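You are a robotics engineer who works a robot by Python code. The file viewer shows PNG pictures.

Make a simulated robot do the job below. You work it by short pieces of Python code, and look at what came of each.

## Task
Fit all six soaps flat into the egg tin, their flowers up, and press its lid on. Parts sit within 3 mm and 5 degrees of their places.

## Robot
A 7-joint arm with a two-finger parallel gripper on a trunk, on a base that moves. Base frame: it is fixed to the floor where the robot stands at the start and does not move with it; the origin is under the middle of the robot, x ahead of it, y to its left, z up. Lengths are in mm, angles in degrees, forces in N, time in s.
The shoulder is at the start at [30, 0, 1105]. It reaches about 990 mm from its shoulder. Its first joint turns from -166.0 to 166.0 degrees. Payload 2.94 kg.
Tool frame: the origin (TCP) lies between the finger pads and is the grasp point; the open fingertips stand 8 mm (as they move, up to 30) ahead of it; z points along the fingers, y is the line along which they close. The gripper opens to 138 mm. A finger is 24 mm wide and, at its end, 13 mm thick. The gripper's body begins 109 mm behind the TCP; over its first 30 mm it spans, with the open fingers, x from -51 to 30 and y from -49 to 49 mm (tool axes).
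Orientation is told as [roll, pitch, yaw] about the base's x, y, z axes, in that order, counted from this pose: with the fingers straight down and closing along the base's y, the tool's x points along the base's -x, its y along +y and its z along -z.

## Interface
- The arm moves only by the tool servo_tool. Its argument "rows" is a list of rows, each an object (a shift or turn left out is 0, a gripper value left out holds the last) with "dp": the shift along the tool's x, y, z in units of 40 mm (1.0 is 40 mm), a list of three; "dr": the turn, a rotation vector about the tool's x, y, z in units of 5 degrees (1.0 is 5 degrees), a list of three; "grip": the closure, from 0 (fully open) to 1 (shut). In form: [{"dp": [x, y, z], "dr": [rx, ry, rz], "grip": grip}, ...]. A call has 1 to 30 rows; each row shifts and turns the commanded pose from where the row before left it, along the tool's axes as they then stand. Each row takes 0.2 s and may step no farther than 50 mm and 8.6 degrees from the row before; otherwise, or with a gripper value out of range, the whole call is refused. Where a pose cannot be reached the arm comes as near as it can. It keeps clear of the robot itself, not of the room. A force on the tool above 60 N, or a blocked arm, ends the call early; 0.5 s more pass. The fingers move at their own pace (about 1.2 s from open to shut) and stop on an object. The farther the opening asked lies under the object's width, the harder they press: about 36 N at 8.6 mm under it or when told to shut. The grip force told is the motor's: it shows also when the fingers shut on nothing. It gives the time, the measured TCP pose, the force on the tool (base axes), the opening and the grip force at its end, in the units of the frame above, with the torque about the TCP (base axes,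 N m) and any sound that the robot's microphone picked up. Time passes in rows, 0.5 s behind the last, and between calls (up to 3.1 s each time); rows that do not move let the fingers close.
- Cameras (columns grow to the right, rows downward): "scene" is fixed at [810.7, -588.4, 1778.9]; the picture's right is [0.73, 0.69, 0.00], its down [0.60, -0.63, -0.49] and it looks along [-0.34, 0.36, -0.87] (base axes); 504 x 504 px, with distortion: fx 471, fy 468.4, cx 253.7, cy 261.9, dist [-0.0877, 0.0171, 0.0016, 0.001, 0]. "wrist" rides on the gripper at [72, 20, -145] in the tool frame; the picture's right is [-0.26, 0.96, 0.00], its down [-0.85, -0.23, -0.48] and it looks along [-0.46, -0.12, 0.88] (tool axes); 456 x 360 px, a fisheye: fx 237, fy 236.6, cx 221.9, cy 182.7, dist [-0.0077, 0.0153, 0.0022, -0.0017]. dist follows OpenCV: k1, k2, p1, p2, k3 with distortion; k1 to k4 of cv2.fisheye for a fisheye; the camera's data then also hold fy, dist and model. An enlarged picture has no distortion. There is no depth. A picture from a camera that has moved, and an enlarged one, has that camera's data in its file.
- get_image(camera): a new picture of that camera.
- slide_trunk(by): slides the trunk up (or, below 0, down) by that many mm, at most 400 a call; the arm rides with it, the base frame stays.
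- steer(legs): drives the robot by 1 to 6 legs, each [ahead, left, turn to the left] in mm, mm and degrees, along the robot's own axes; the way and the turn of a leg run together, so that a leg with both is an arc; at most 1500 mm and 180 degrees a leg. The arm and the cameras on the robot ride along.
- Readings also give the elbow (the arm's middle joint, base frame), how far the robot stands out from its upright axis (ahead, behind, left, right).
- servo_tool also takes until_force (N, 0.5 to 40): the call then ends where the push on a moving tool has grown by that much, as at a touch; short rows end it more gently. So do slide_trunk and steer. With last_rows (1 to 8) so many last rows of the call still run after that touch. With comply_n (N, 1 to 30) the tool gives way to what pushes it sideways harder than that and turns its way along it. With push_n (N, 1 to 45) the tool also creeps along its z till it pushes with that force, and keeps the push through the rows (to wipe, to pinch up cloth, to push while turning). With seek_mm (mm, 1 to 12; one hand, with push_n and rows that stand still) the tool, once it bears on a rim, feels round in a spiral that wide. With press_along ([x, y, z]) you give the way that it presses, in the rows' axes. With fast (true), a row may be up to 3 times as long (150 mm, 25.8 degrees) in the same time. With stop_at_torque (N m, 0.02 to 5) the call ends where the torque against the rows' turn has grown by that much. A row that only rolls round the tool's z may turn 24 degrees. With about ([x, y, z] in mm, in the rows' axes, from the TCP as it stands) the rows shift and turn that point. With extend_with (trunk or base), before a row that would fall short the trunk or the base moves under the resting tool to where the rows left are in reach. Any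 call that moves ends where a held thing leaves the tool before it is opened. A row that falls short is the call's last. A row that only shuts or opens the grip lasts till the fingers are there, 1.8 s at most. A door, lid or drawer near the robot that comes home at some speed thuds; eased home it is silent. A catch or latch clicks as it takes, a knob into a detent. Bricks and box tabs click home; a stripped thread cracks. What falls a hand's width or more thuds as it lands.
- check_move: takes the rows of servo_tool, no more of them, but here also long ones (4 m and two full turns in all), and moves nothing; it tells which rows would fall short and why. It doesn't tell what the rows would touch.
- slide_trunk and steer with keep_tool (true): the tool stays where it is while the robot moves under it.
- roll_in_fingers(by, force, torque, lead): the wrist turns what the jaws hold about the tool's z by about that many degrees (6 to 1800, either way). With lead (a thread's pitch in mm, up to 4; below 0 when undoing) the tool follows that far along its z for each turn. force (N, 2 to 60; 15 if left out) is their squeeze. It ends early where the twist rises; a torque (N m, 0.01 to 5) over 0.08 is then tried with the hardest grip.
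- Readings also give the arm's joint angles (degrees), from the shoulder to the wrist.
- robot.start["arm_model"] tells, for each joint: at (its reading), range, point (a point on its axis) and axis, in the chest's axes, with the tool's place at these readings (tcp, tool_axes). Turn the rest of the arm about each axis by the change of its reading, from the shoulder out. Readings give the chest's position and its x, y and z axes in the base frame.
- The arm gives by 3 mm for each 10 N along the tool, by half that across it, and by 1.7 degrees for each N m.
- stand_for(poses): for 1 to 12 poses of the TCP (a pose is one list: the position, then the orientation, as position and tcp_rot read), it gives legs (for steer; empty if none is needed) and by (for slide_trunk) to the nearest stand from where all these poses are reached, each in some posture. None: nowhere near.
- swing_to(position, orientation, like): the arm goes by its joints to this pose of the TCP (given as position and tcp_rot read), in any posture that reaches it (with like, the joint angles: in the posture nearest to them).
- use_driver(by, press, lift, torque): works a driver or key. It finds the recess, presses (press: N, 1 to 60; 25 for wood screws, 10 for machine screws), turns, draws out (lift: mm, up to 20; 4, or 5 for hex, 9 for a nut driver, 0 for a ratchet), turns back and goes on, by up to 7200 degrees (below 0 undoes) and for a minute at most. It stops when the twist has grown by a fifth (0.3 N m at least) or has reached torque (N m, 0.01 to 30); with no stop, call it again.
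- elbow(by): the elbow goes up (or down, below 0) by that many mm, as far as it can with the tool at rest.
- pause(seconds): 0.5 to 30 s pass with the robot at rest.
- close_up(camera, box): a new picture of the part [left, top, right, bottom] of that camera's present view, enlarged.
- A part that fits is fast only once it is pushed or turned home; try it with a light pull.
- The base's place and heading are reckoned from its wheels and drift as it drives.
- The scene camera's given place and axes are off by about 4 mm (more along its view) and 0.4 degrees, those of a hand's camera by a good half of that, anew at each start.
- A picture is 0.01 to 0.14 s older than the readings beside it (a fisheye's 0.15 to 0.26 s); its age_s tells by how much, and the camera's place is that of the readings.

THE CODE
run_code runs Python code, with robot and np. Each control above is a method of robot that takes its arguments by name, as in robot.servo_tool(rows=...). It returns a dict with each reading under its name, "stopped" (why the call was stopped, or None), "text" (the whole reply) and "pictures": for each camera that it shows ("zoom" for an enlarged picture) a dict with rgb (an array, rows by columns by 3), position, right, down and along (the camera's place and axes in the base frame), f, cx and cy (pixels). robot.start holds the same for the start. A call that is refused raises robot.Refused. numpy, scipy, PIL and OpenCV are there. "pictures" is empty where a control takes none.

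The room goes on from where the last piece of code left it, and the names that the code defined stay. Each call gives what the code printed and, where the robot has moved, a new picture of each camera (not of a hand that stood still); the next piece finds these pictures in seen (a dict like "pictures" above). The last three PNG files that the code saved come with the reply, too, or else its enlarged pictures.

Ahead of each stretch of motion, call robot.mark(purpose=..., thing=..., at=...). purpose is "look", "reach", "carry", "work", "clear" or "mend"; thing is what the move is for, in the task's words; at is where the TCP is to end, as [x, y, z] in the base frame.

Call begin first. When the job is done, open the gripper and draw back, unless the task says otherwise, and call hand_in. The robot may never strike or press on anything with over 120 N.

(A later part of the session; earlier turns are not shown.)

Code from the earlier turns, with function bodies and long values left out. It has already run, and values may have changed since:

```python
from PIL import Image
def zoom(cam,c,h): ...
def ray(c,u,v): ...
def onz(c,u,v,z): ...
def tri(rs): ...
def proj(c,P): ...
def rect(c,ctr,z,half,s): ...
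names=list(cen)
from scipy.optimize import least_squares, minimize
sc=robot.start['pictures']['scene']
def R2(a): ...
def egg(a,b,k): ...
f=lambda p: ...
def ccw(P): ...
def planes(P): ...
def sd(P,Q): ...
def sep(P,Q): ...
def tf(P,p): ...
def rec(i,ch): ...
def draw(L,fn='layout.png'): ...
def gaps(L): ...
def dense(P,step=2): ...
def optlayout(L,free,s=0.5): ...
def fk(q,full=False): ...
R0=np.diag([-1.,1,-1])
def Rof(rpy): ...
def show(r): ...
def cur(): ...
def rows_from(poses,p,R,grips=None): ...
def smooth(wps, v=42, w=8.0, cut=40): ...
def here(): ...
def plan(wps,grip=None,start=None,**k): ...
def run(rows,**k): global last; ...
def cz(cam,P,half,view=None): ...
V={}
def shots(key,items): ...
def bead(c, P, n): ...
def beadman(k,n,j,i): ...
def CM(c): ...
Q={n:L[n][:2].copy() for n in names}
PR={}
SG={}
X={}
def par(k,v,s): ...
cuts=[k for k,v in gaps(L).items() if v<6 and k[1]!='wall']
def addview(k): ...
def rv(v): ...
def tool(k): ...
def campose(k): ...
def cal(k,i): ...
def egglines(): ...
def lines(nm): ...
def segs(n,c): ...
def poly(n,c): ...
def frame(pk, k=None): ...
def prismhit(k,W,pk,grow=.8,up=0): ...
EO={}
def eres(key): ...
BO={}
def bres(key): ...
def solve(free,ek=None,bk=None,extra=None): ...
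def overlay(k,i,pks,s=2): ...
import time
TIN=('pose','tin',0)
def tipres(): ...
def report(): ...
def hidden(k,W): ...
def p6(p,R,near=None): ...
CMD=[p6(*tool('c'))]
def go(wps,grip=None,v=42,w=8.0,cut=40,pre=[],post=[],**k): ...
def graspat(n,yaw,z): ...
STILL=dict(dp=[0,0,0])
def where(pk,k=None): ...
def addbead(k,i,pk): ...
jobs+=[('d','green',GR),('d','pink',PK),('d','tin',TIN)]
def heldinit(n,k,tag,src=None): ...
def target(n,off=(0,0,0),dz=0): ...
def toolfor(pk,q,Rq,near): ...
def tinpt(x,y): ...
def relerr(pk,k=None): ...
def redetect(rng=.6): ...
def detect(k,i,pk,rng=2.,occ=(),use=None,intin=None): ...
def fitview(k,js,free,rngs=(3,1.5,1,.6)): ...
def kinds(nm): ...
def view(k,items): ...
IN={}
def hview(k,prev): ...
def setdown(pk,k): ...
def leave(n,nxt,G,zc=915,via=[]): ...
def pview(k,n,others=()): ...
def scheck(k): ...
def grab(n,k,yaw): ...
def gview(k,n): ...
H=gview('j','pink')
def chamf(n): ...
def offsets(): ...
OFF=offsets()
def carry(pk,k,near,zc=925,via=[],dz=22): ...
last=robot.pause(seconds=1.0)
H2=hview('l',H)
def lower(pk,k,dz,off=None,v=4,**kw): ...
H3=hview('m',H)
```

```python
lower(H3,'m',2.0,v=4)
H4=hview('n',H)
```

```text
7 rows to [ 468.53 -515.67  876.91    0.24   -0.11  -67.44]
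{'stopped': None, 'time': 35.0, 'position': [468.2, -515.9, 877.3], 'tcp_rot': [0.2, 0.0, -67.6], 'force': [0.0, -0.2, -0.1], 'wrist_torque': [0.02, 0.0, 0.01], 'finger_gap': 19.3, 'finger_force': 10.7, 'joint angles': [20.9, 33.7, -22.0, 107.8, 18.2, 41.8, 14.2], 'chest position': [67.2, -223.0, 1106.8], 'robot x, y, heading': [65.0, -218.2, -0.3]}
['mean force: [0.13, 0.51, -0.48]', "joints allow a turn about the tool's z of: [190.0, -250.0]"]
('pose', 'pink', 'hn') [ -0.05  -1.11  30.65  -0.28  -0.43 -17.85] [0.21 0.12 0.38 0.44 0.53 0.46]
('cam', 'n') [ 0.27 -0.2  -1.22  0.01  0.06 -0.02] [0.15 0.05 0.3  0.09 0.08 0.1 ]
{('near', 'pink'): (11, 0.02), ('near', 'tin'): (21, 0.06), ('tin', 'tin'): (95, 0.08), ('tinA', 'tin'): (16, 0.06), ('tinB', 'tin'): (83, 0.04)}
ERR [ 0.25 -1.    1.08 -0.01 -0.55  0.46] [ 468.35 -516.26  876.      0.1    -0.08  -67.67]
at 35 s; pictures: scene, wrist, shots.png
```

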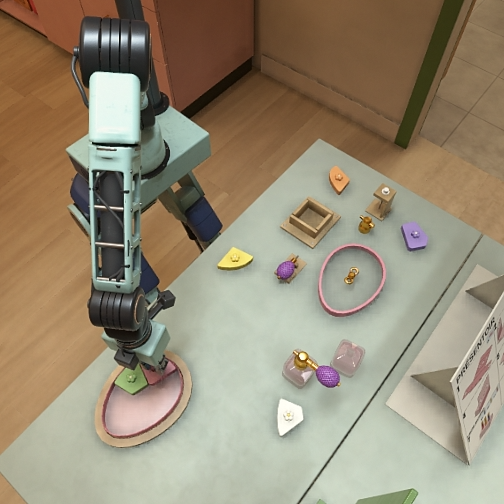

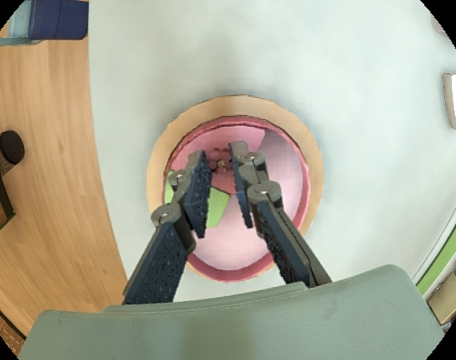

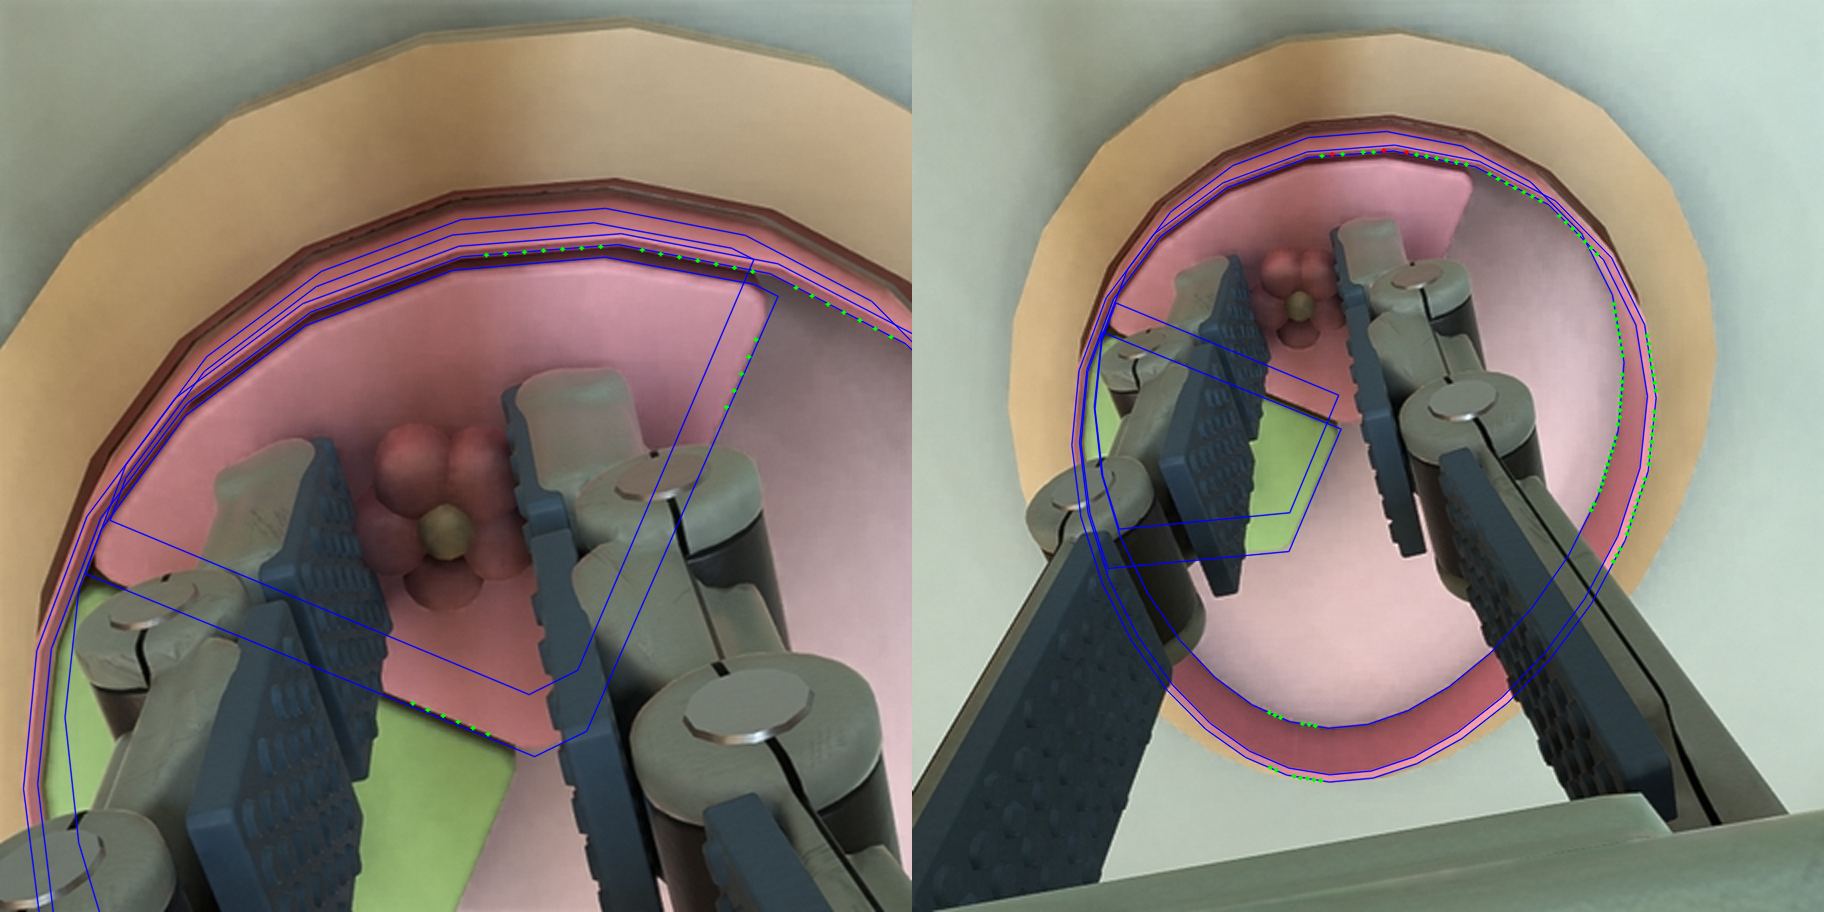

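```python
def setdown(pk,k,gain=.6):
    n=pk[1];e=relerr(pk,k);CMD[0]=p6(*tool(k));R=tool(k)[1]
    d=frame(TIN)[1]@np.r_[gain*(OFF[n][:2]-e[:2]),-(e[2]+.1)];a=R.T@(d*[1,1,.4])/40;b=R.T@(d*[0,0,.6])/40
    run([dict(dp=[float(v) for v in a]),dict(dp=[float(v) for v in b]),STILL,STILL]);CMD[0][:3]+=d
    q,R=frame(pk,k);q=q+d;key=('pose',n,1);par(key,[q[0],q[1],np.degrees(np.arctan2(R[1,0],R[0,0]))],[1,1,1.5]);IN[n]=key
G=graspat('yellow',-25,865.9);print(G)
ck=robot.check_move(rows=plan([[468,-516,915,-65],[G[0],G[1],915,G[3]],G],start=CMD[0])[0])['text'];print(ck)
setdown(H4,'n')
if abs(last['force'][2])<6 and ck.startswith('every'):
    leave('pink','yellow soap',G)
    pview('o','yellow');scheck('s2')
```

```text
[402.64809733230857, -216.3477463406436, 865.9, -24.087121746489288]
every row is in reach
{'stopped': None, 'time': 35.9, 'position': [468.0, -515.6, 874.9], 'tcp_rot': [0.2, 0.0, -67.6], 'force': [0.3, 0.0, -1.1], 'wrist_torque': [-0.01, 0.01, 0.02], 'finger_gap': 19.3, 'finger_force': 10.5, 'joint angles': [20.8, 33.8, -21.9, 107.9, 18.3, 41.6, 14.3], 'chest position': [67.2, -223.0, 1106.8], 'robot x, y, heading': [65.0, -218.2, -0.3]}
['mean force: [0.32, -0.37, -0.43]', "joints allow a turn about the tool's z of: [190.0, -250.0]"]
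{'stopped': None, 'time': 36.5, 'position': [468.1, -515.6, 874.9], 'tcp_rot': [0.2, 0.0, -67.6], 'force': [0.0, 0.1, -0.5], 'wrist_torque': [0.01, 0.02, 0.02], 'finger_gap': 24.3, 'finger_force': 0.1, 'joint angles': [20.8, 33.8, -21.9, 107.9, 18.3, 41.6, 14.3], 'chest position': [67.2, -223.0, 1106.8], 'robot x, y, heading': [65.0, -218.2, -0.3]}
['mean force: [-0.37, 0.11, -0.08]', "joints allow a turn about the tool's z of: [190.0, -250.0]"]
11 rows
{'stopped': None, 'time': 39.2, 'position': [401.8, -214.6, 883.8], 'tcp_rot': [0.1, 0.0, -23.8], 'force': [0.1, -0.2, -0.1], 'wrist_torque': [0.03, 0.03, -0.02], 'finger_gap': 33.6, 'finger_force': 0.0, 'joint angles': [-8.9, 12.5, -8.1, 140.1, 4.2, 27.4, 21.0], 'chest position': [67.1, -223.1, 1106.8], 'robot x, y, heading': [65.0, -218.2, -0.3]}
['mean force: [0.01, 0.18, -0.29]', "joints allow a turn about the tool's z of: [210.0, -260.0]"]
('cam', 'o') [-0.48  1.12 -1.7   0.04  0.06  0.02] [0.14 0.14 0.21 0.13 0.13 0.11]
{('yellow', 'yellow'): (51, 0.02)}
[ 400.97 -214.94  882.13    0.17   -0.02  -23.8 ]
('pose', 'tin', 's2') [ 488.85 -575.55  -85.9 ] [0.01 0.02 0.03]
{('green', 'tin'): (121, 0.05), ('pink', 'tin'): (88, 0.05), ('tin0', 'tin'): (143, 0.05), ('tin1', 'tin'): (129, 0.05)}
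tin moved [-0.35  0.3   0.08]
('pose', 'green', 1) [ 448.7  -564.74  -85.46] [0.03 0.03 0.09]
('pose', 'pink', 1) [ 467.27 -515.68  -84.84] [0.03 0.03 0.09]
{('green', 'tin'): (121, 0.05), ('pink', 'tin'): (88, 0.05), ('tin0', 'tin'): (143, 0.05), ('tin1', 'tin'): (129, 0.05), ('green', 'green'): (85, 0.03), ('pink', 'pink'): (76, 0.03)}
PLACE green [ 0.25 -1.44  0.52]
PLACE pink [-0.83 -1.06  1.14]
at 39 s; pictures: scene, wrist, shots.png, sc.png
```

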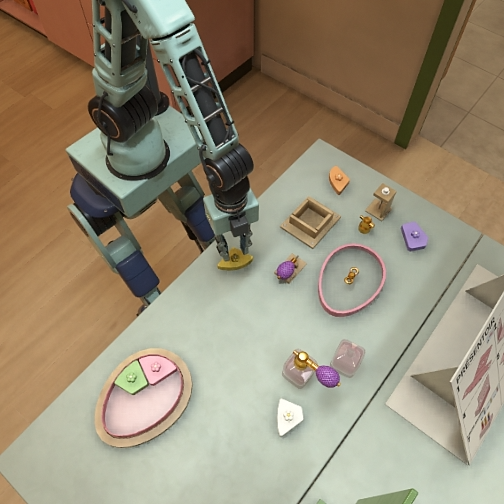

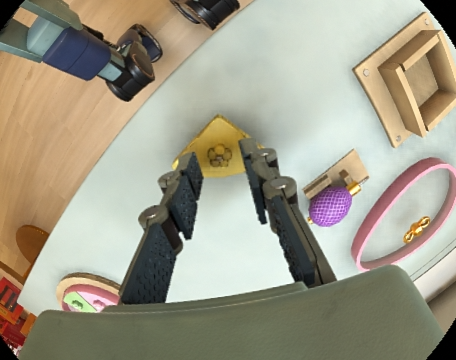

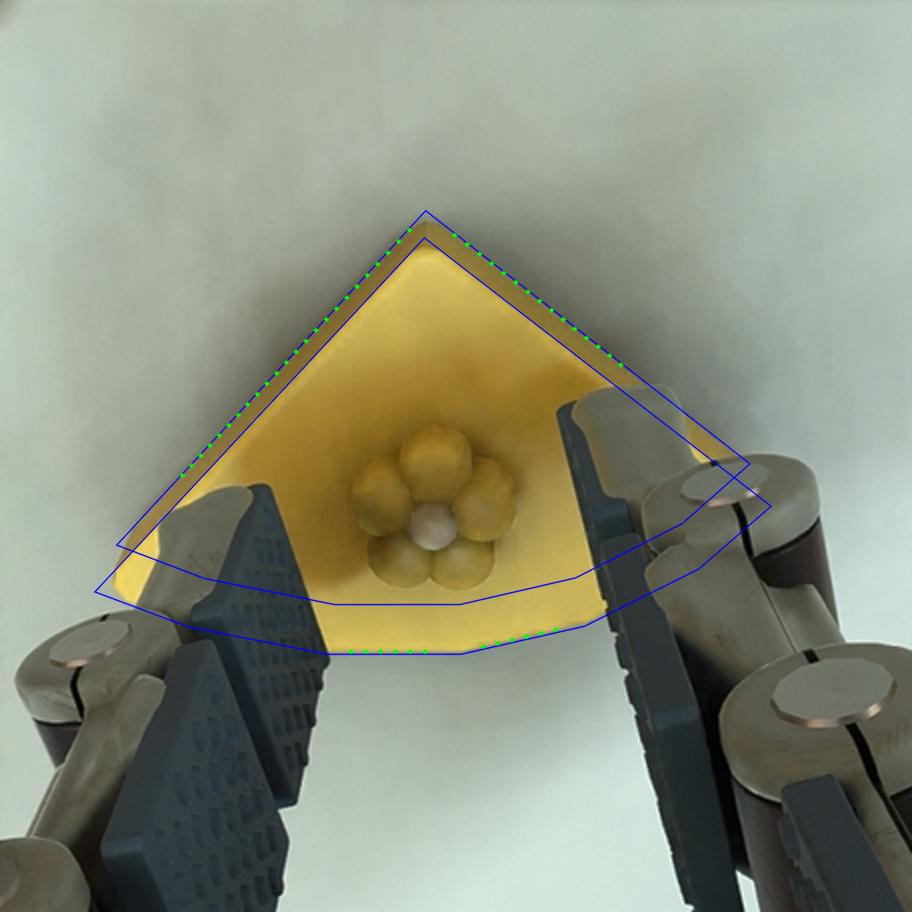

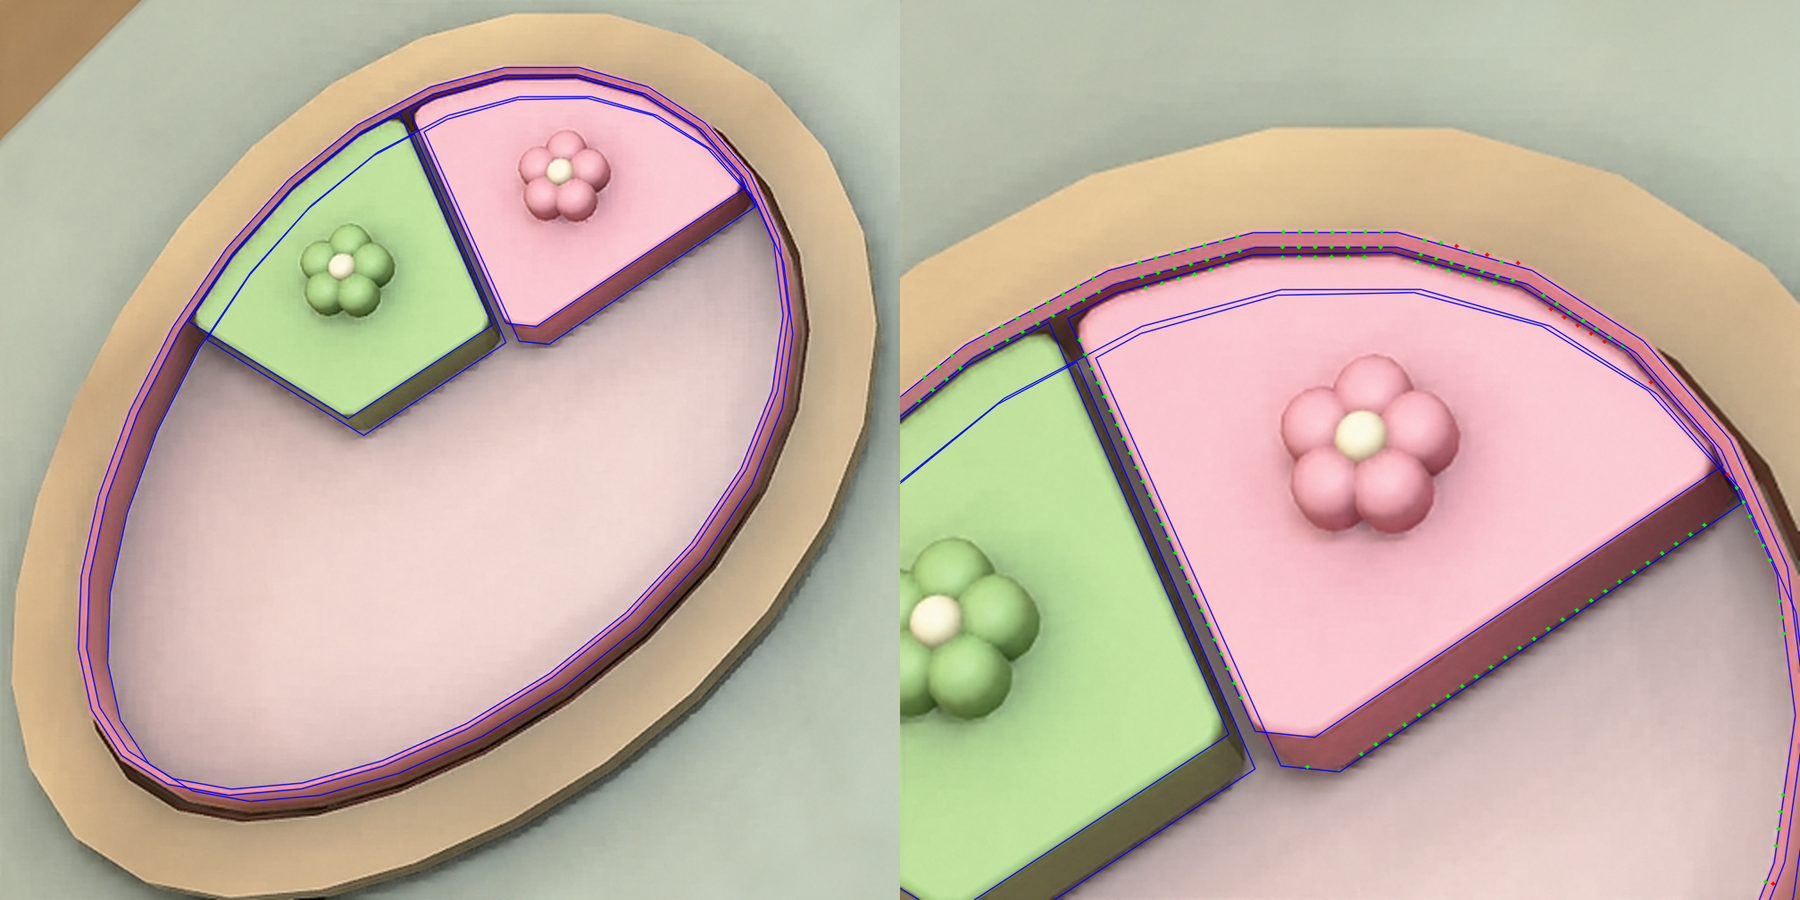

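```python
def settin(x,k):
    global TIN
    TIN=('pose','tin','t'+k);par(TIN,x,[.3,.3,.3])
    for n,pk in IN.items(): print('IN TIN',n,relerr(pk)[[0,1,5]])
settin(scheck('s2'),'2')
V['o']['lid']=cz('wrist',[632,-72,842],105);V['o']['knob']=cz('wrist',[632,-72,855],35)
def grab(n,k,yaw):
    CMD[0]=p6(*tool(k));G=graspat(n,yaw,X['ztop'][0]+29.6);c=CMD[0]
    robot.mark(purpose='reach',thing=n+' soap',at=G[:3])
    G[:2]=c[:2]+.75*(np.array(G[:2])-c[:2])
    r=go([[G[0],G[1],c[2]-7,G[3]],G],v=6,cut=3,until_force=4)
    if not r['stopped']: run([dict(grip=.895),STILL])
grab('yellow','o',-24)
H=gview('p','yellow');OFF=offsets()
```

```text
('pose', 'tin', 's2') [ 488.85 -575.55  -85.92] [0.01 0.02 0.03]
{('green', 'tin'): (121, 0.05), ('pink', 'tin'): (85, 0.04), ('tin0', 'tin'): (143, 0.05), ('tin1', 'tin'): (129, 0.05)}
tin moved [-0.35  0.3   0.06]
('pose', 'green', 1) [ 448.7  -564.74  -85.48] [0.03 0.03 0.09]
('pose', 'pink', 1) [ 467.36 -515.72  -84.91] [0.03 0.03 0.09]
{('green', 'tin'): (121, 0.05), ('pink', 'tin'): (85, 0.04), ('tin0', 'tin'): (143, 0.05), ('tin1', 'tin'): (129, 0.05), ('green', 'green'): (85, 0.03), ('pink', 'pink'): (78, 0.03)}
PLACE green [ 0.25 -1.44  0.5 ]
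PLACE pink [-0.78 -0.97  1.07]
IN TIN green [ 0.53 -1.1   0.44]
IN TIN pink [-0.47 -0.58  1.01]
5 rows to [ 402.23 -216.    865.85    0.      0.    -24.09]
{'stopped': None, 'time': 40.6, 'position': [402.2, -217.1, 867.9], 'tcp_rot': [-0.2, 0.1, -24.5], 'force': [-0.3, 0.2, 0.5], 'wrist_torque': [0.02, -0.02, -0.01], 'finger_gap': 33.6, 'finger_force': 0.1, 'joint angles': [-8.7, 15.5, -7.9, 139.9, 4.7, 25.0, 21.1], 'chest position': [67.3, -223.0, 1106.8], 'robot x, y, heading': [65.0, -218.2, -0.3]}
["joints allow a turn about the tool's z of: [210.0, -260.0]"]
{'stopped': None, 'time': 41.8, 'position': [402.2, -217.0, 867.8], 'tcp_rot': [-0.2, 0.2, -24.5], 'force': [1.2, -0.3, 1.0], 'wrist_torque': [0.01, 0.0, -0.02], 'finger_gap': 19.8, 'finger_force': 17.9, 'joint angles': [-8.6, 15.6, -7.9, 139.9, 4.8, 25.0, 21.0], 'chest position': [67.2, -223.0, 1106.8], 'robot x, y, heading': [65.0, -218.2, -0.3]}
['mean force: [0.05, -0.04, 0.13]', "joints allow a turn about the tool's z of: [210.0, -260.0]"]
('pose', 'yellow', 'hp') [   0.      0.62   31.06    0.15   -0.55 -125.76] [0.12 0.07 0.31 0.29 0.34 0.09]
{('near', 'yellow'): (57, 0.02)}
{'green': (array([ 0.53, -1.1 ,  0.44]), 0.05), 'pink': (array([-0.47, -0.58,  1.01]), 0.33), 'yellow': (array([-0.81,  0.2 ,  0.73]), 0.54), 'white': (array([ 0.91, -0.16,  0.39]), 0.52), 'orange': (array([0.42, 0.61, 0.43]), 0.41), 'purple': (array([-0.23,  0.08,  0.69]), 1.07)} {('orange', 'white'): 2.01, ('orange', 'purple'): 2.0, ('yellow', 'pink'): 2.03, ('yellow', 'purple'): 2.13, ('pink', 'green'): 2.27, ('pink', 'purple'): 2.01, ('white', 'green'): 2.0, ('white', 'purple'): 2.29, ('green', 'purple'): 2.33}
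at 42 s; pictures: scene, wrist, sc.png, shots.png
```

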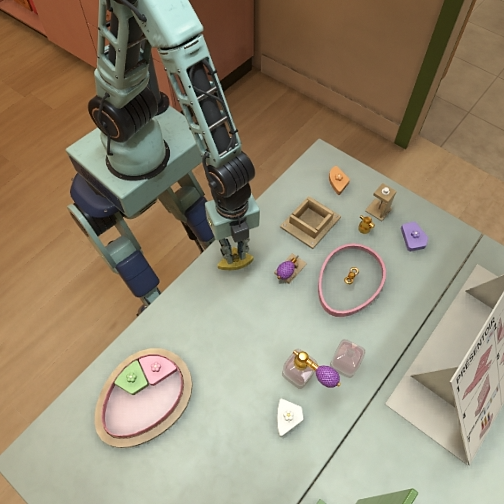

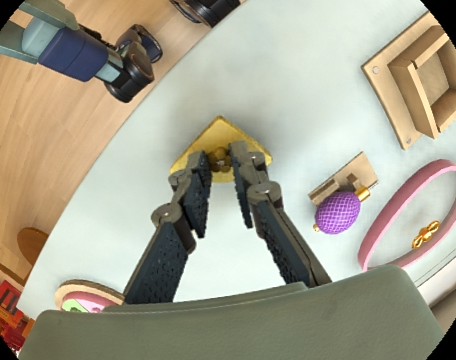

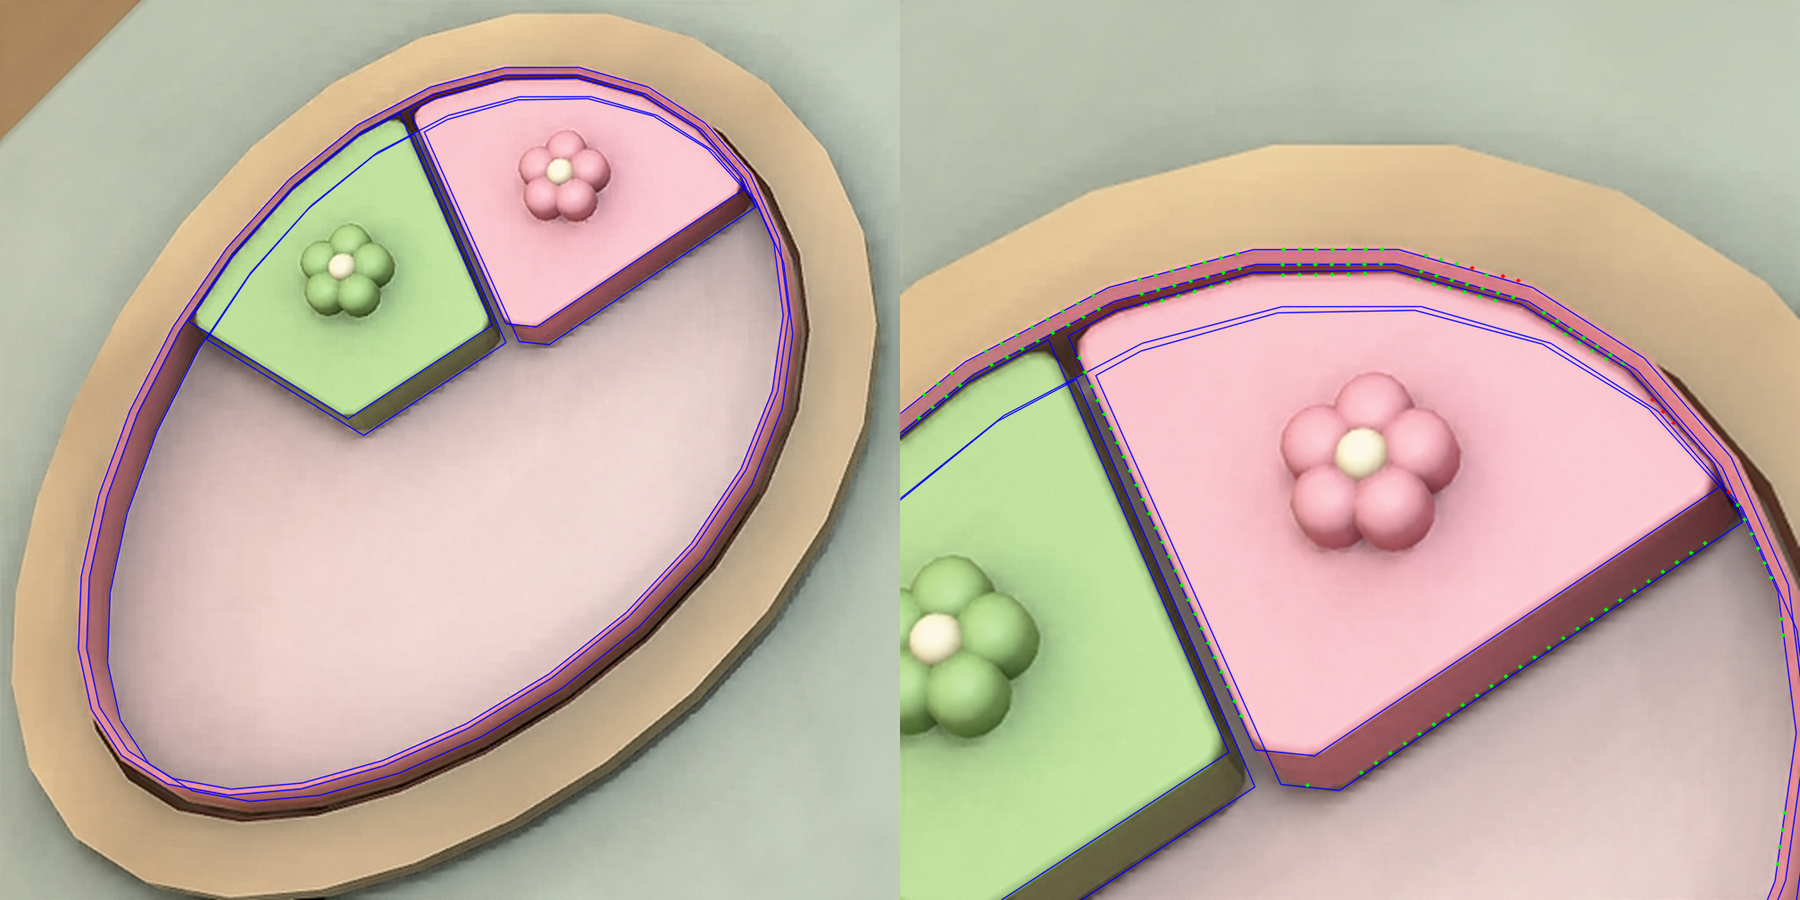

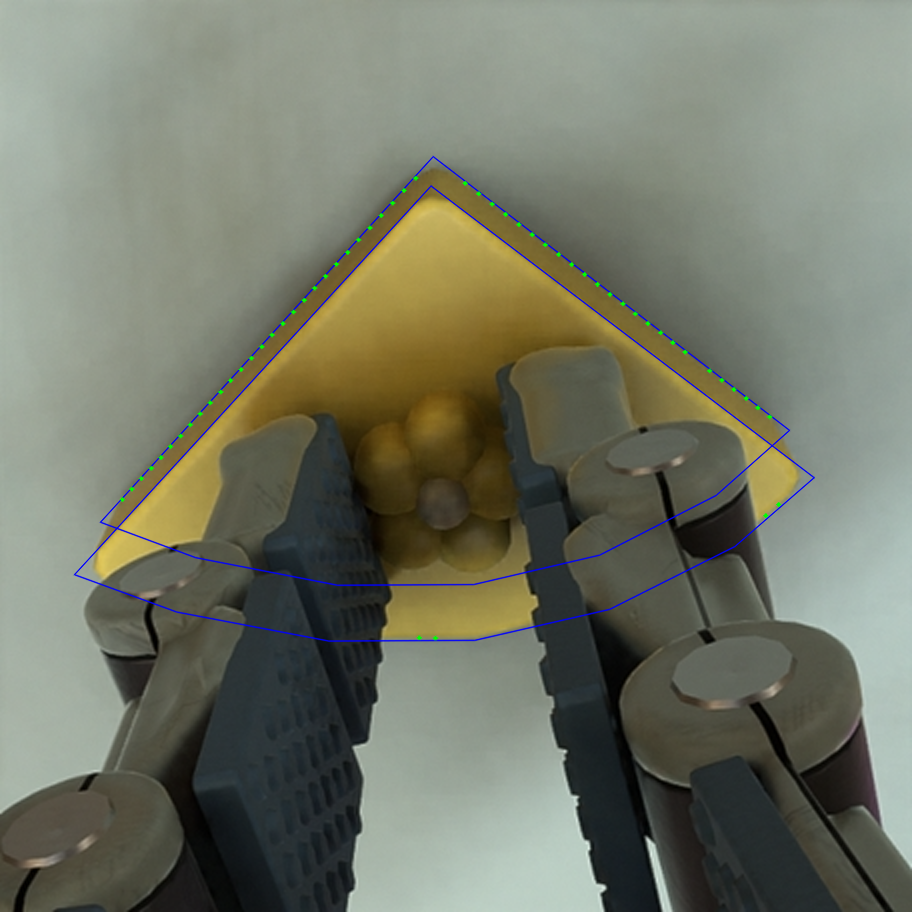

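```python
def smooth(wps,v=42,w=8.0,cut=40):
    W=[np.array(a,float) for a in wps];pts=[W[0]]
    for a,b,c in zip(W,W[1:],W[2:]):
        la,lc=np.linalg.norm((a-b)[:3]),np.linalg.norm((c-b)[:3])
        A=b+(a-b)*min(.5,cut/la);C=b+(c-b)*min(.5,cut/lc)
        pts+=[(1-t)**2*A+2*t*(1-t)*b+t*t*C for t in np.linspace(0,1,12)]
    pts=np.array(pts+[W[-1]]);d=np.diff(pts,axis=0)
    s=np.r_[0,np.cumsum(np.maximum(np.linalg.norm(d[:,:3],axis=1)/v,np.linalg.norm(d[:,3:],axis=1)/w)+1e-9)]
    n=1;eo=.15 if v>20 else .35
    while True:
        k=np.array([min(1,.35*(i+1),eo*(n-i)-(.05 if v>20 else 0)) for i in range(n)])
        if k.sum()>=s[-1]: break
        n+=1
    u=np.cumsum(k)/k.sum()*s[-1]
    return np.array([np.interp(u,s,pts[:,j]) for j in range(6)]).T
carry(H,'p',40,dz=22)
H1=hview('q',H)
```

```text
14 rows to [ 520.95 -527.63  897.33    0.      0.     40.57]
{'stopped': None, 'time': 45.1, 'position': [524.7, -528.2, 898.9], 'tcp_rot': [0.1, -0.2, 40.5], 'force': [0.0, 0.0, -0.4], 'wrist_torque': [0.02, 0.02, 0.03], 'finger_gap': 19.8, 'finger_force': 17.1, 'joint angles': [32.6, 36.2, -4.2, 95.4, 3.8, 48.6, -79.1], 'chest position': [67.2, -223.0, 1106.8], 'robot x, y, heading': [65.0, -218.2, -0.3]}
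['mean force: [-0.37, -0.05, -0.23]', "joints allow a turn about the tool's z of: [290.0, -140.0]"]
('pose', 'yellow', 'hq') [   0.11    0.67   31.     -0.08   -0.72 -125.83] [0.11 0.07 0.25 0.29 0.37 0.09]
('cam', 'q') [ 1.26  0.47 -1.26 -0.14  0.52 -0.24] [0.11 0.12 0.09 0.08 0.07 0.04]
{('near', 'yellow'): (57, 0.02), ('near', 'tin'): (25, 0.09), ('tin', 'tin'): (225, 0.05), ('tinA', 'tin'): (153, 0.05), ('tinB', 'tin'): (70, 0.05)}
ERR [-0.77  4.87 21.64  0.28  0.52  0.4 ] [ 525.92 -527.37  896.91    0.33    0.19   40.31]
at 45 s; pictures: scene, wrist, shots.png
```

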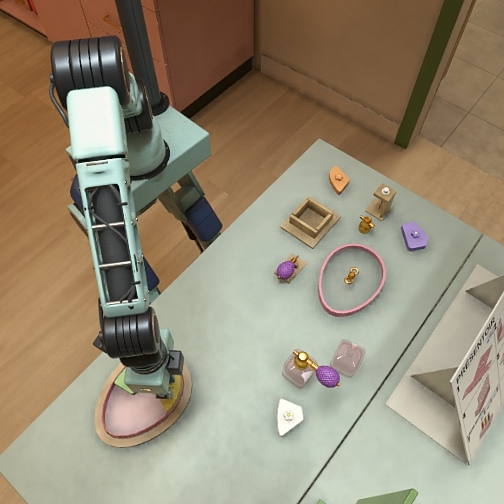

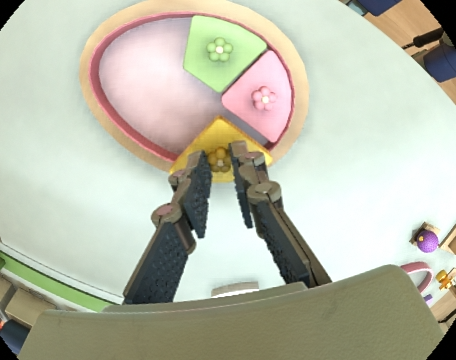

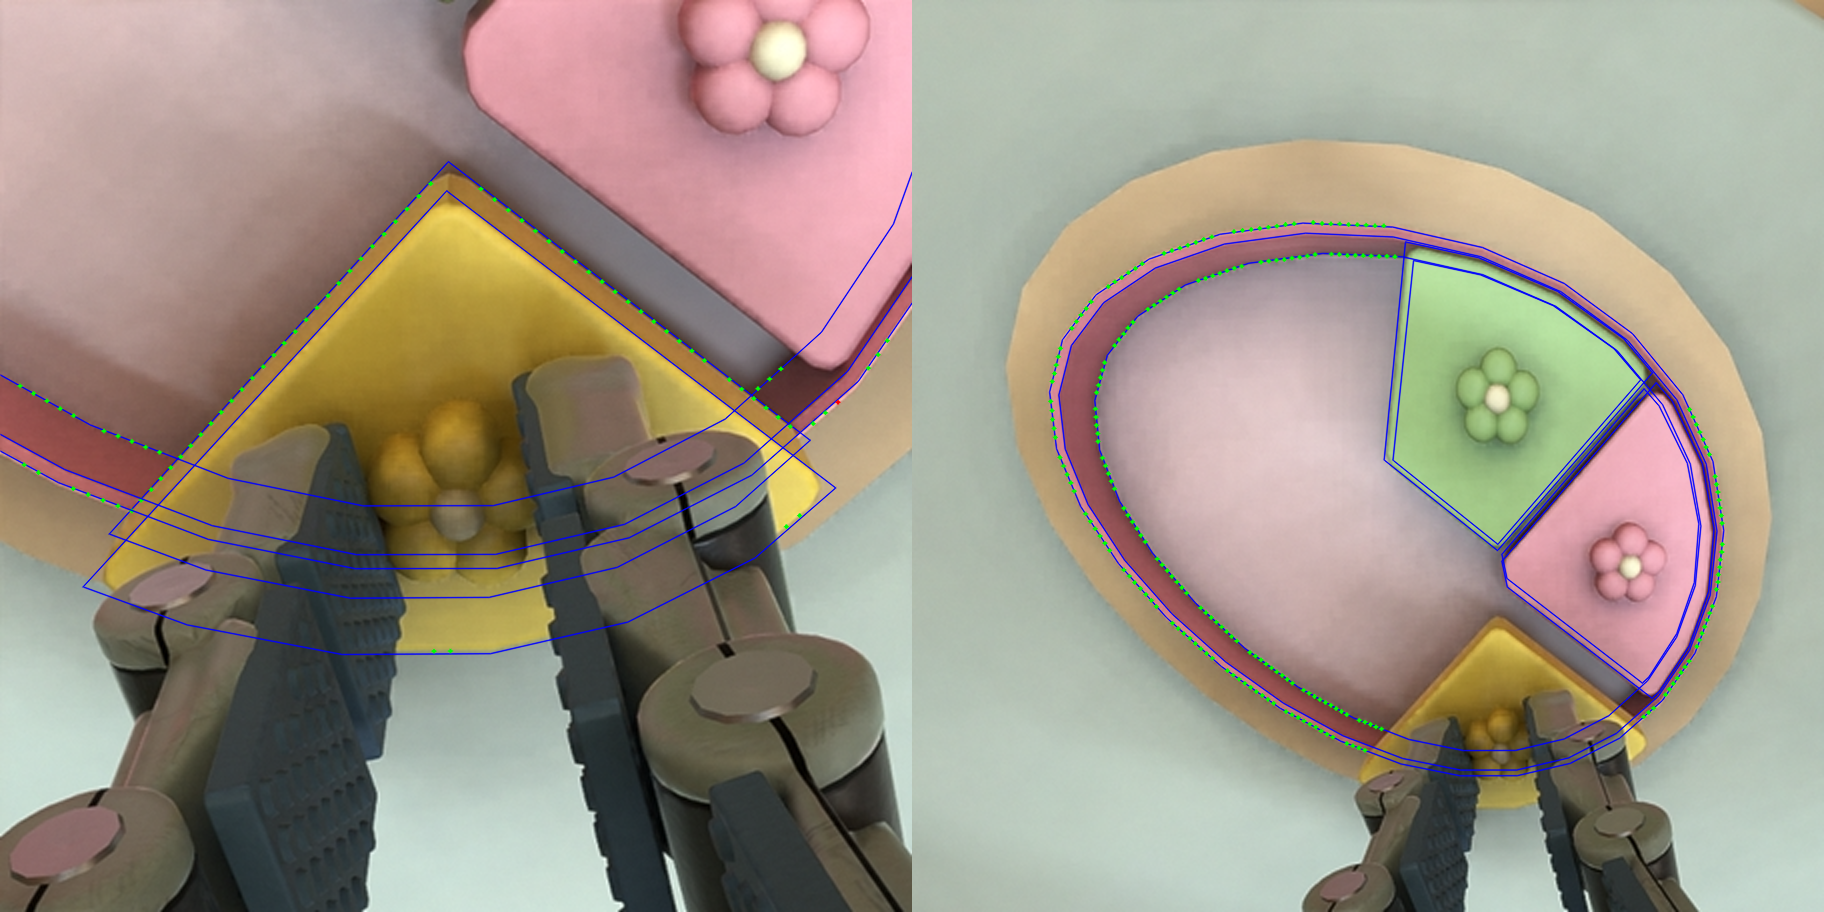

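```python
par('o2',0,.3)
def kinds(nm):
    if nm=='tin': return {0:(0,X['zi'][0]),1:(X['t'][0],0),2:(X['o2'][0],-X['depth'][0])}
    if nm=='lid': return {0:(X['li'][0],0),1:(X['lo'][0],0),2:(X['lo'][0],-X['lh'][0])}
    return {0:(0,0),1:(0,-X['h'][0])}
def addplaced(k,pk,fit=True):
    js=[]
    for n,q in IN.items():
        P=where(q)
        if hidden(k,P+np.array([[3,0,0],[-3,0,0],[0,3,0],[0,-3,0.]])).any() or (pk[1]!='lid' and prismhit(k,P[None],pk,grow=4)[0]): continue
        V[k][n]=cz('wrist',P,50);addbead(k,n,q);js.append((n,q,dict(intin=TIN,occ=[o for o in list(IN.values())+[pk] if o!=q and o[1]!='lid'])))
    if js and fit: fitview(k,js,[('cam',k)],rngs=(.8,.6));print({e[1]:bres(e) for e in BO if e[0]==k})
addplaced('q',H1);print(relerr(H1,'q'))
drop=[e for e in EO if e[0] in('n','h','k','m','e')]
for e in drop: del EO[e]
for e in [e for e in BO if e[0] in('n','h','k','m','e')]: del BO[e]
def gsolve():
    used={('cam',e[0] if e[0][0]!='s' else 's') for D in(EO,BO) for e in D}|{e[2] for D in(EO,BO) for e in D}
    t0=time.time();sg=solve([k for k in X if k in used or k[0] not in('cam','pose')],extra=tipres)
    print(round(time.time()-t0),'s',{k:X[k] for k in X if isinstance(k,str) and k not in('ea','ec')});print({k[1]:X[k] for k in sg if k[0]=='cam'})
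gsolve();print(relerr(H1,'q'),X[TIN],[relerr(p) for p in IN.values()])
print({e[1:2]+e[2][1:2]:(len(EO[e][0]),round(float(np.median(np.abs(eres(e)))),2)) for e in EO if e[0]=='q'})
```

```text
('cam', 'q') [ 0.36  0.14 -0.7   0.17  0.15  0.05] [0.06 0.06 0.06 0.04 0.05 0.02]
{('near', 'yellow'): (57, 0.02), ('near', 'tin'): (25, 0.02), ('tin', 'tin'): (225, 0.08), ('tinA', 'tin'): (153, 0.06), ('tinB', 'tin'): (70, 0.08), ('green', 'green'): (66, 0.03), ('pink', 'pink'): (80, 0.04)}
{'near': array([-0.04,  0.07]), 'green': array([-0.12, -0.04]), 'pink': array([-0.12,  0.02])}
[-0.65  4.15 22.2   0.67  0.8   0.7 ]
8 s {'gw': array([1.16]), 'g': array([1.46]), 't': array([1.49]), 'r': array([1.26]), 'ztop': array([836.8]), 'h': array([15.79]), 'zrim': array([846.57]), 'depth': array([17.63]), 'zb': array([8.24]), 'mount': array([-3.25, -0.44,  3.19, -0.14,  0.13, -0.05]), 'tip': array([27.8 , 19.65, 11.88]), 'zi': array([-1.2]), 'o2': array([0.])}
{'s': array([-3.66,  6.02,  1.64, -0.04,  0.08, -0.21]), 'a': array([ 0.1 , -0.05, -0.02,  0.01, -0.06, -0.05]), 'b': array([-0.48, -0.2 ,  0.24,  0.09,  0.25, -0.1 ]), 'c': array([ 1.16, -0.76,  1.76,  0.12,  0.08, -0.05]), 'd': array([-0.44, -0.54, -0.17, -0.01,  0.19,  0.08]), 'f': array([ 0.84,  0.32,  0.33,  0.12,  0.01, -0.23]), 'g': array([ 0.58,  1.05,  0.08,  0.09, -0.14,  0.08]), 'i': array([-0.11,  0.01, -0.1 ,  0.11,  0.1 ,  0.09]), 'j': array([ 0.,  0., -0., -0., -0.,  0.]), 'l': array([ 0.06, -0.33, -0.52,  0.06, -0.01,  0.02]), 'o': array([-0.08,  0.41, -1.04,  0.01,  0.04,  0.01]), 'p': array([-0.,  0., -0.,  0., -0., -0.]), 'q': array([ 0.59,  0.36, -0.75, -0.06,  0.42,  0.05])}
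[-0.71  4.9  21.62  0.1   0.44  0.4 ] [ 488.61 -575.63  -85.64] [array([ 0.22, -0.64,  0.  ,  0.  ,  0.  ,  0.12]), array([-0.61,  0.12,  0.  ,  0.  ,  0.  ,  0.67])]
{('near', 'yellow'): (57, 0.02), ('near', 'tin'): (25, 0.08), ('tin', 'tin'): (225, 0.05), ('tinA', 'tin'): (153, 0.05), ('tinB', 'tin'): (70, 0.04), ('green', 'green'): (66, 0.02), ('pink', 'pink'): (80, 0.04)}
at 45 s; pictures: 180_zoom.png, 182_zoom.png
```

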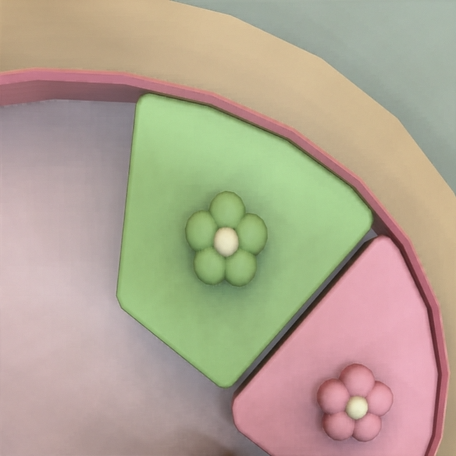

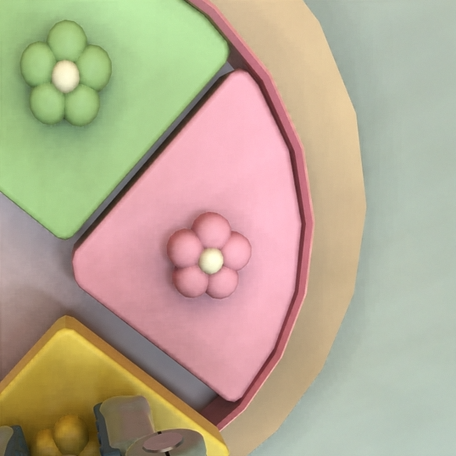

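```python
par('zin',0,1.)
def frame(pk,k=None):
    x=X[pk];nm=pk[1]
    if str(pk[2])[0]=='h':
        p,R=tool(k.lstrip('s'));return p+R@x[:3],R@R0@rv([x[3],x[4],0])@rv([0,0,x[5]])
    if nm=='tin': z=X['zrim'][0]
    elif len(x)>3: z=x[3]
    elif pk[2]==0: z=X['ztop'][0]
    else: z=(X['zrim']-X['depth']+X['h']+X['zin'])[0]
    return np.r_[x[:2],z],(rv([x[4],x[5],0]) if len(x)>4 else np.eye(3))@rv([0,0,x[2]])
X[TIN][:]=PR[TIN]
for i in('green','pink','tin0','tin1'): detect('s2',i,TIN,rng=1,occ=list(IN.values()))
for j in jobs:
    if j[2][1]=='tin': detect(*j,rng=1)
for k,pk,ii in(('f',('pose','green','h1'),('green','tin','tinA')),('g',('pose','green','hg'),('near','tin','tinA','tinB'))):
    for i in ii: detect(k,i,('pose','tin',0),rng=1,occ=[pk])
gsolve();print(relerr(H1,'q'),X[TIN],[relerr(p) for p in IN.values()])
import matplotlib
```

```text
8 s {'gw': array([1.04]), 'g': array([1.46]), 't': array([1.91]), 'r': array([1.24]), 'ztop': array([836.68]), 'h': array([15.74]), 'zrim': array([845.92]), 'depth': array([17.31]), 'zb': array([8.25]), 'mount': array([-3.41, -0.62,  3.12, -0.21,  0.18, -0.02]), 'tip': array([27.83, 19.65, 11.86]), 'zi': array([-1.07]), 'o2': array([0.18]), 'zin': array([0.82])}
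{'s': array([-4.11,  4.67,  1.31,  0.02,  0.07, -0.26]), 'a': array([ 0.04, -0.17,  0.05, -0.02, -0.08, -0.03]), 'b': array([-0.63, -0.33,  0.07,  0.13,  0.31, -0.12]), 'c': array([ 1.03, -0.81,  1.59,  0.14,  0.14, -0.05]), 'd': array([-0.58, -0.57, -0.33, -0.01,  0.21,  0.08]), 'f': array([ 0.8 ,  0.39,  0.35,  0.06,  0.13, -0.23]), 'g': array([0.56, 1.1 , 0.12, 0.04, 0.04, 0.08]), 'i': array([-0.24, -0.03, -0.16,  0.13,  0.04,  0.07]), 'j': array([-0., -0., -0., -0., -0., -0.]), 'l': array([-0.15, -0.45, -0.44,  0.12,  0.04,  0.08]), 'o': array([-0.15,  0.53, -1.05,  0.01,  0.03,  0.01]), 'p': array([ 0.,  0., -0.,  0.,  0.,  0.]), 'q': array([ 0.59, -0.03, -0.37,  0.23,  0.33,  0.  ])}
[-0.49  4.65 22.35  0.18  0.68  0.5 ] [ 488.73 -575.54  -85.87] [array([ 0.47, -0.76,  0.82,  0.  ,  0.  ,  0.28]), array([-0.43, -0.15,  0.82,  0.  ,  0.  ,  0.85])]
Traceback (most recent call last):
  File "code37", line 18, in <module>
    import matplotlib
ModuleNotFoundError: No module named 'matplotlib'
at 45 s; pictures: none, as the robot has not moved
```

```python
for k in('s','s2','f','l','q'):
    es=[e for e in EO if e[0]==k and e[2][1]=='tin'];r=np.concatenate([eres(e) for e in es]);m=np.vstack([EO[e][1] for e in es])
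    for kd in range(3):
        print(k.ljust(2),kd,' '.join('%4d'%round(100*np.median(r[(m[:,0]==kd)&(m[:,1]==j)])) if ((m[:,0]==kd)&(m[:,1]==j)).any() else '   .' for j in range(28)))
print(poly(*egglines())[:28].round(2).tolist())
```

```text
s  0    .    2    4    2   -2   -3   -5   -8    4    5    5   14    8    .    .    .    .    .    .    .    .    .    .    .    .    .    .    .
s  1    .    .    .    .    .    .    .    .    .    .    .    .    .    .    .   10   -1   -6   -7   -6   -3    0    2    1    3    1   14    .
s  2    .    .    .    .    .    .    .    .    .    .    .    .    .    .   -5   -2    2   -1    3    5    6    5    0   -1   -2   -7   -5   -9
s2 0    8    4    3    0   -4   -5   -4    .    3    5    5    8    1    .    .    .    .    .    .    .    .    .    .    .    .    .    .    .
s2 1    .    .    .    .    .    .    .    .    .    .    .    .    .    .    .   10   -3   -4   -2    2    0    0    4    3    7    5   14    .
s2 2    .    .    .    .    .    .    .    .    .    .    .    .    .    .    .    .    .    .    .    .    .    .    1   -1   -1   -2   -6   -8
f  0    .    .    .    .    .    .    .    .    .    .    .    .    .    .    .    .    .   -5    1    5   29   18   -5   -3   -1    1    .    .
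f  1   -1   -6    0    3    4    7    .    .    .   -6    4    .    .    .    .  -10    .    .    .    .    .    .    .    .    .    .    .    6
f  2   -3   -2   -3   -1   -2    1    .    .    .   14    4    .    .    .    .    1    3    .    .    .    .    .    .    .    .    .    .   -3
l  0    .    .    .    .    .    .    .    .    .    .    .    6   -2   -4   -5    2    4   -5    .    .    .    .    .    .    .    .    .    .
l  1   16    .    .    .    .    .   -3   -6   -7    6    .    .    .    .    .    .    .    .    .    .    .    .    .    .    .    .   -2   16
l  2    0    .    .    .    .    .    2    4    3    2    .    .    .    .    .    .    .    .    .    .    .    .    .    .    .    .   -2   -4
q  0    .    .    .    .    .    .    .    .    .    .    .    .    .    .    .    .    .    .    .    .    .    .    .    .    .    .    .    .
q  1   -1    1    1    0   -3   -7   -5   -3    .    .    .    .    4   -3   -5    0    2    6    .    .    .    .   10    7    1   -5  -10   -5
q  2    3    3    2    4    1    2    1    0    .    .    .    .    3    .    .    .    .    .    .    .    .    .   -1   -4   -3   -1    0    3
[[-90.44, -0.0], [-88.27, -16.39], [-81.68, -31.75], [-70.8, -45.15], [-56.78, -55.12], [-39.66, -61.81], [-20.38, -64.66], [-0.39, -63.85], [19.64, -59.82], [38.44, -53.26], [55.47, -44.59], [69.68, -34.46], [80.31, -23.45], [86.95, -11.87], [89.19, -0.0], [86.95, 11.87], [80.31, 23.45], [69.68, 34.46], [55.47, 44.59], [38.44, 53.26], [19.64, 59.82], [-0.39, 63.85], [-20.38, 64.66], [-39.66, 61.81], [-56.78, 55.12], [-70.8, 45.15], [-81.68, 31.75], [-88.27, 16.39]]
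at 45 s; pictures: none, as the robot has not moved
```

```python
OFF=offsets()
def hview(k,prev):
    n=prev[1];view(k,dict(near=(np.array(last['position'])-[0,0,29],50),tin=(frame(TIN)[0],102),tinA=(tinpt(50,0),58),tinB=(tinpt(-40,0),68)))
    pk=heldinit(n,k,'h'+k,prev);SG[pk][:]=[.7,.7,.4,.5,1,1.5];addbead(k,'near',pk);oc=[pk]+list(IN.values())
    fitview(k,[('near',pk,dict(intin=TIN,occ=list(IN.values())))]+[(i,TIN,dict(occ=oc)) for i in('near','tin','tinA','tinB')],[pk,('cam',k)],rngs=(3,1.5,1,1))
    print('ERR rim',relerr(pk,k),p6(*tool(k)))
    addplaced(k,pk);print('ERR all',relerr(pk,k),p6(*tool(k)),'want',OFF[n])
    Image.fromarray(np.hstack([overlay(k,'near',[pk,TIN]),overlay(k,'tin',[TIN]+list(IN.values()))])).save('shots.png');return pk
lower(H1,'q',18.4,v=2)
H2=hview('r',H1)
```

```text
{'green': (array([ 0.47, -0.76,  0.28]), 0.22), 'pink': (array([-0.43, -0.15,  0.85]), 0.2), 'yellow': (array([-0.47,  0.38,  0.4 ]), 0.39), 'white': (array([ 0.8 , -0.16,  0.29]), 0.38), 'orange': (array([0.47, 0.46, 0.25]), 0.31), 'purple': (array([-0.04,  0.14,  0.41]), 0.82)} {('orange', 'white'): 1.89, ('orange', 'purple'): 1.89, ('yellow', 'pink'): 1.79, ('yellow', 'purple'): 1.99, ('pink', 'green'): 2.21, ('pink', 'purple'): 1.91, ('white', 'green'): 1.89, ('white', 'purple'): 2.17, ('green', 'purple'): 2.15}
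6 rows to [ 520.99 -528.21  893.85    0.49   -0.18   40.46]
{'stopped': None, 'time': 46.9, 'position': [518.3, -526.2, 893.5], 'tcp_rot': [0.0, -0.3, 40.4], 'force': [0.7, -1.0, -0.4], 'wrist_torque': [0.05, 0.01, -0.02], 'finger_gap': 19.8, 'finger_force': 17.3, 'joint angles': [31.5, 35.9, -6.0, 96.7, 5.2, 47.6, -80.5], 'chest position': [67.3, -223.0, 1106.7], 'robot x, y, heading': [65.0, -218.2, -0.3]}
['mean force: [0.14, 0.02, -0.21]', "joints allow a turn about the tool's z of: [290.0, -140.0]"]
('pose', 'yellow', 'hr') [  -0.07    0.51   31.24    0.06   -0.32 -125.9 ] [0.11 0.06 0.26 0.29 0.35 0.09]
('cam', 'r') [ 0.61 -0.07  0.22  0.1   0.32 -0.05] [0.12 0.12 0.09 0.08 0.08 0.05]
{('near', 'yellow'): (55, 0.01), ('near', 'tin'): (18, 0.02), ('tin', 'tin'): (202, 0.05), ('tinA', 'tin'): (141, 0.04), ('tinB', 'tin'): (58, 0.04)}
ERR rim [-2.39 -0.81 18.6   0.15  0.6   0.37] [ 519.6  -526.25  894.18    0.34   -0.15   40.4 ]
('cam', 'r') [ 0.65 -0.27  0.37  0.25  0.4   0.02] [0.05 0.05 0.05 0.03 0.05 0.02]
{('near', 'yellow'): (55, 0.01), ('near', 'tin'): (18, 0.02), ('tin', 'tin'): (202, 0.06), ('tinA', 'tin'): (141, 0.04), ('tinB', 'tin'): (58, 0.03), ('green', 'green'): (62, 0.01), ('pink', 'pink'): (67, 0.05)}
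{'near': array([0.02, 0.01]), 'green': array([-0.01, -0.03]), 'pink': array([-0.02,  0.01])}
ERR all [-2.28 -0.83 18.75  0.08  0.76  0.43] [ 519.63 -526.44  894.34    0.51   -0.19   40.46] want [-0.47  0.38  0.4 ]
at 47 s; pictures: scene, wrist, shots.png
```

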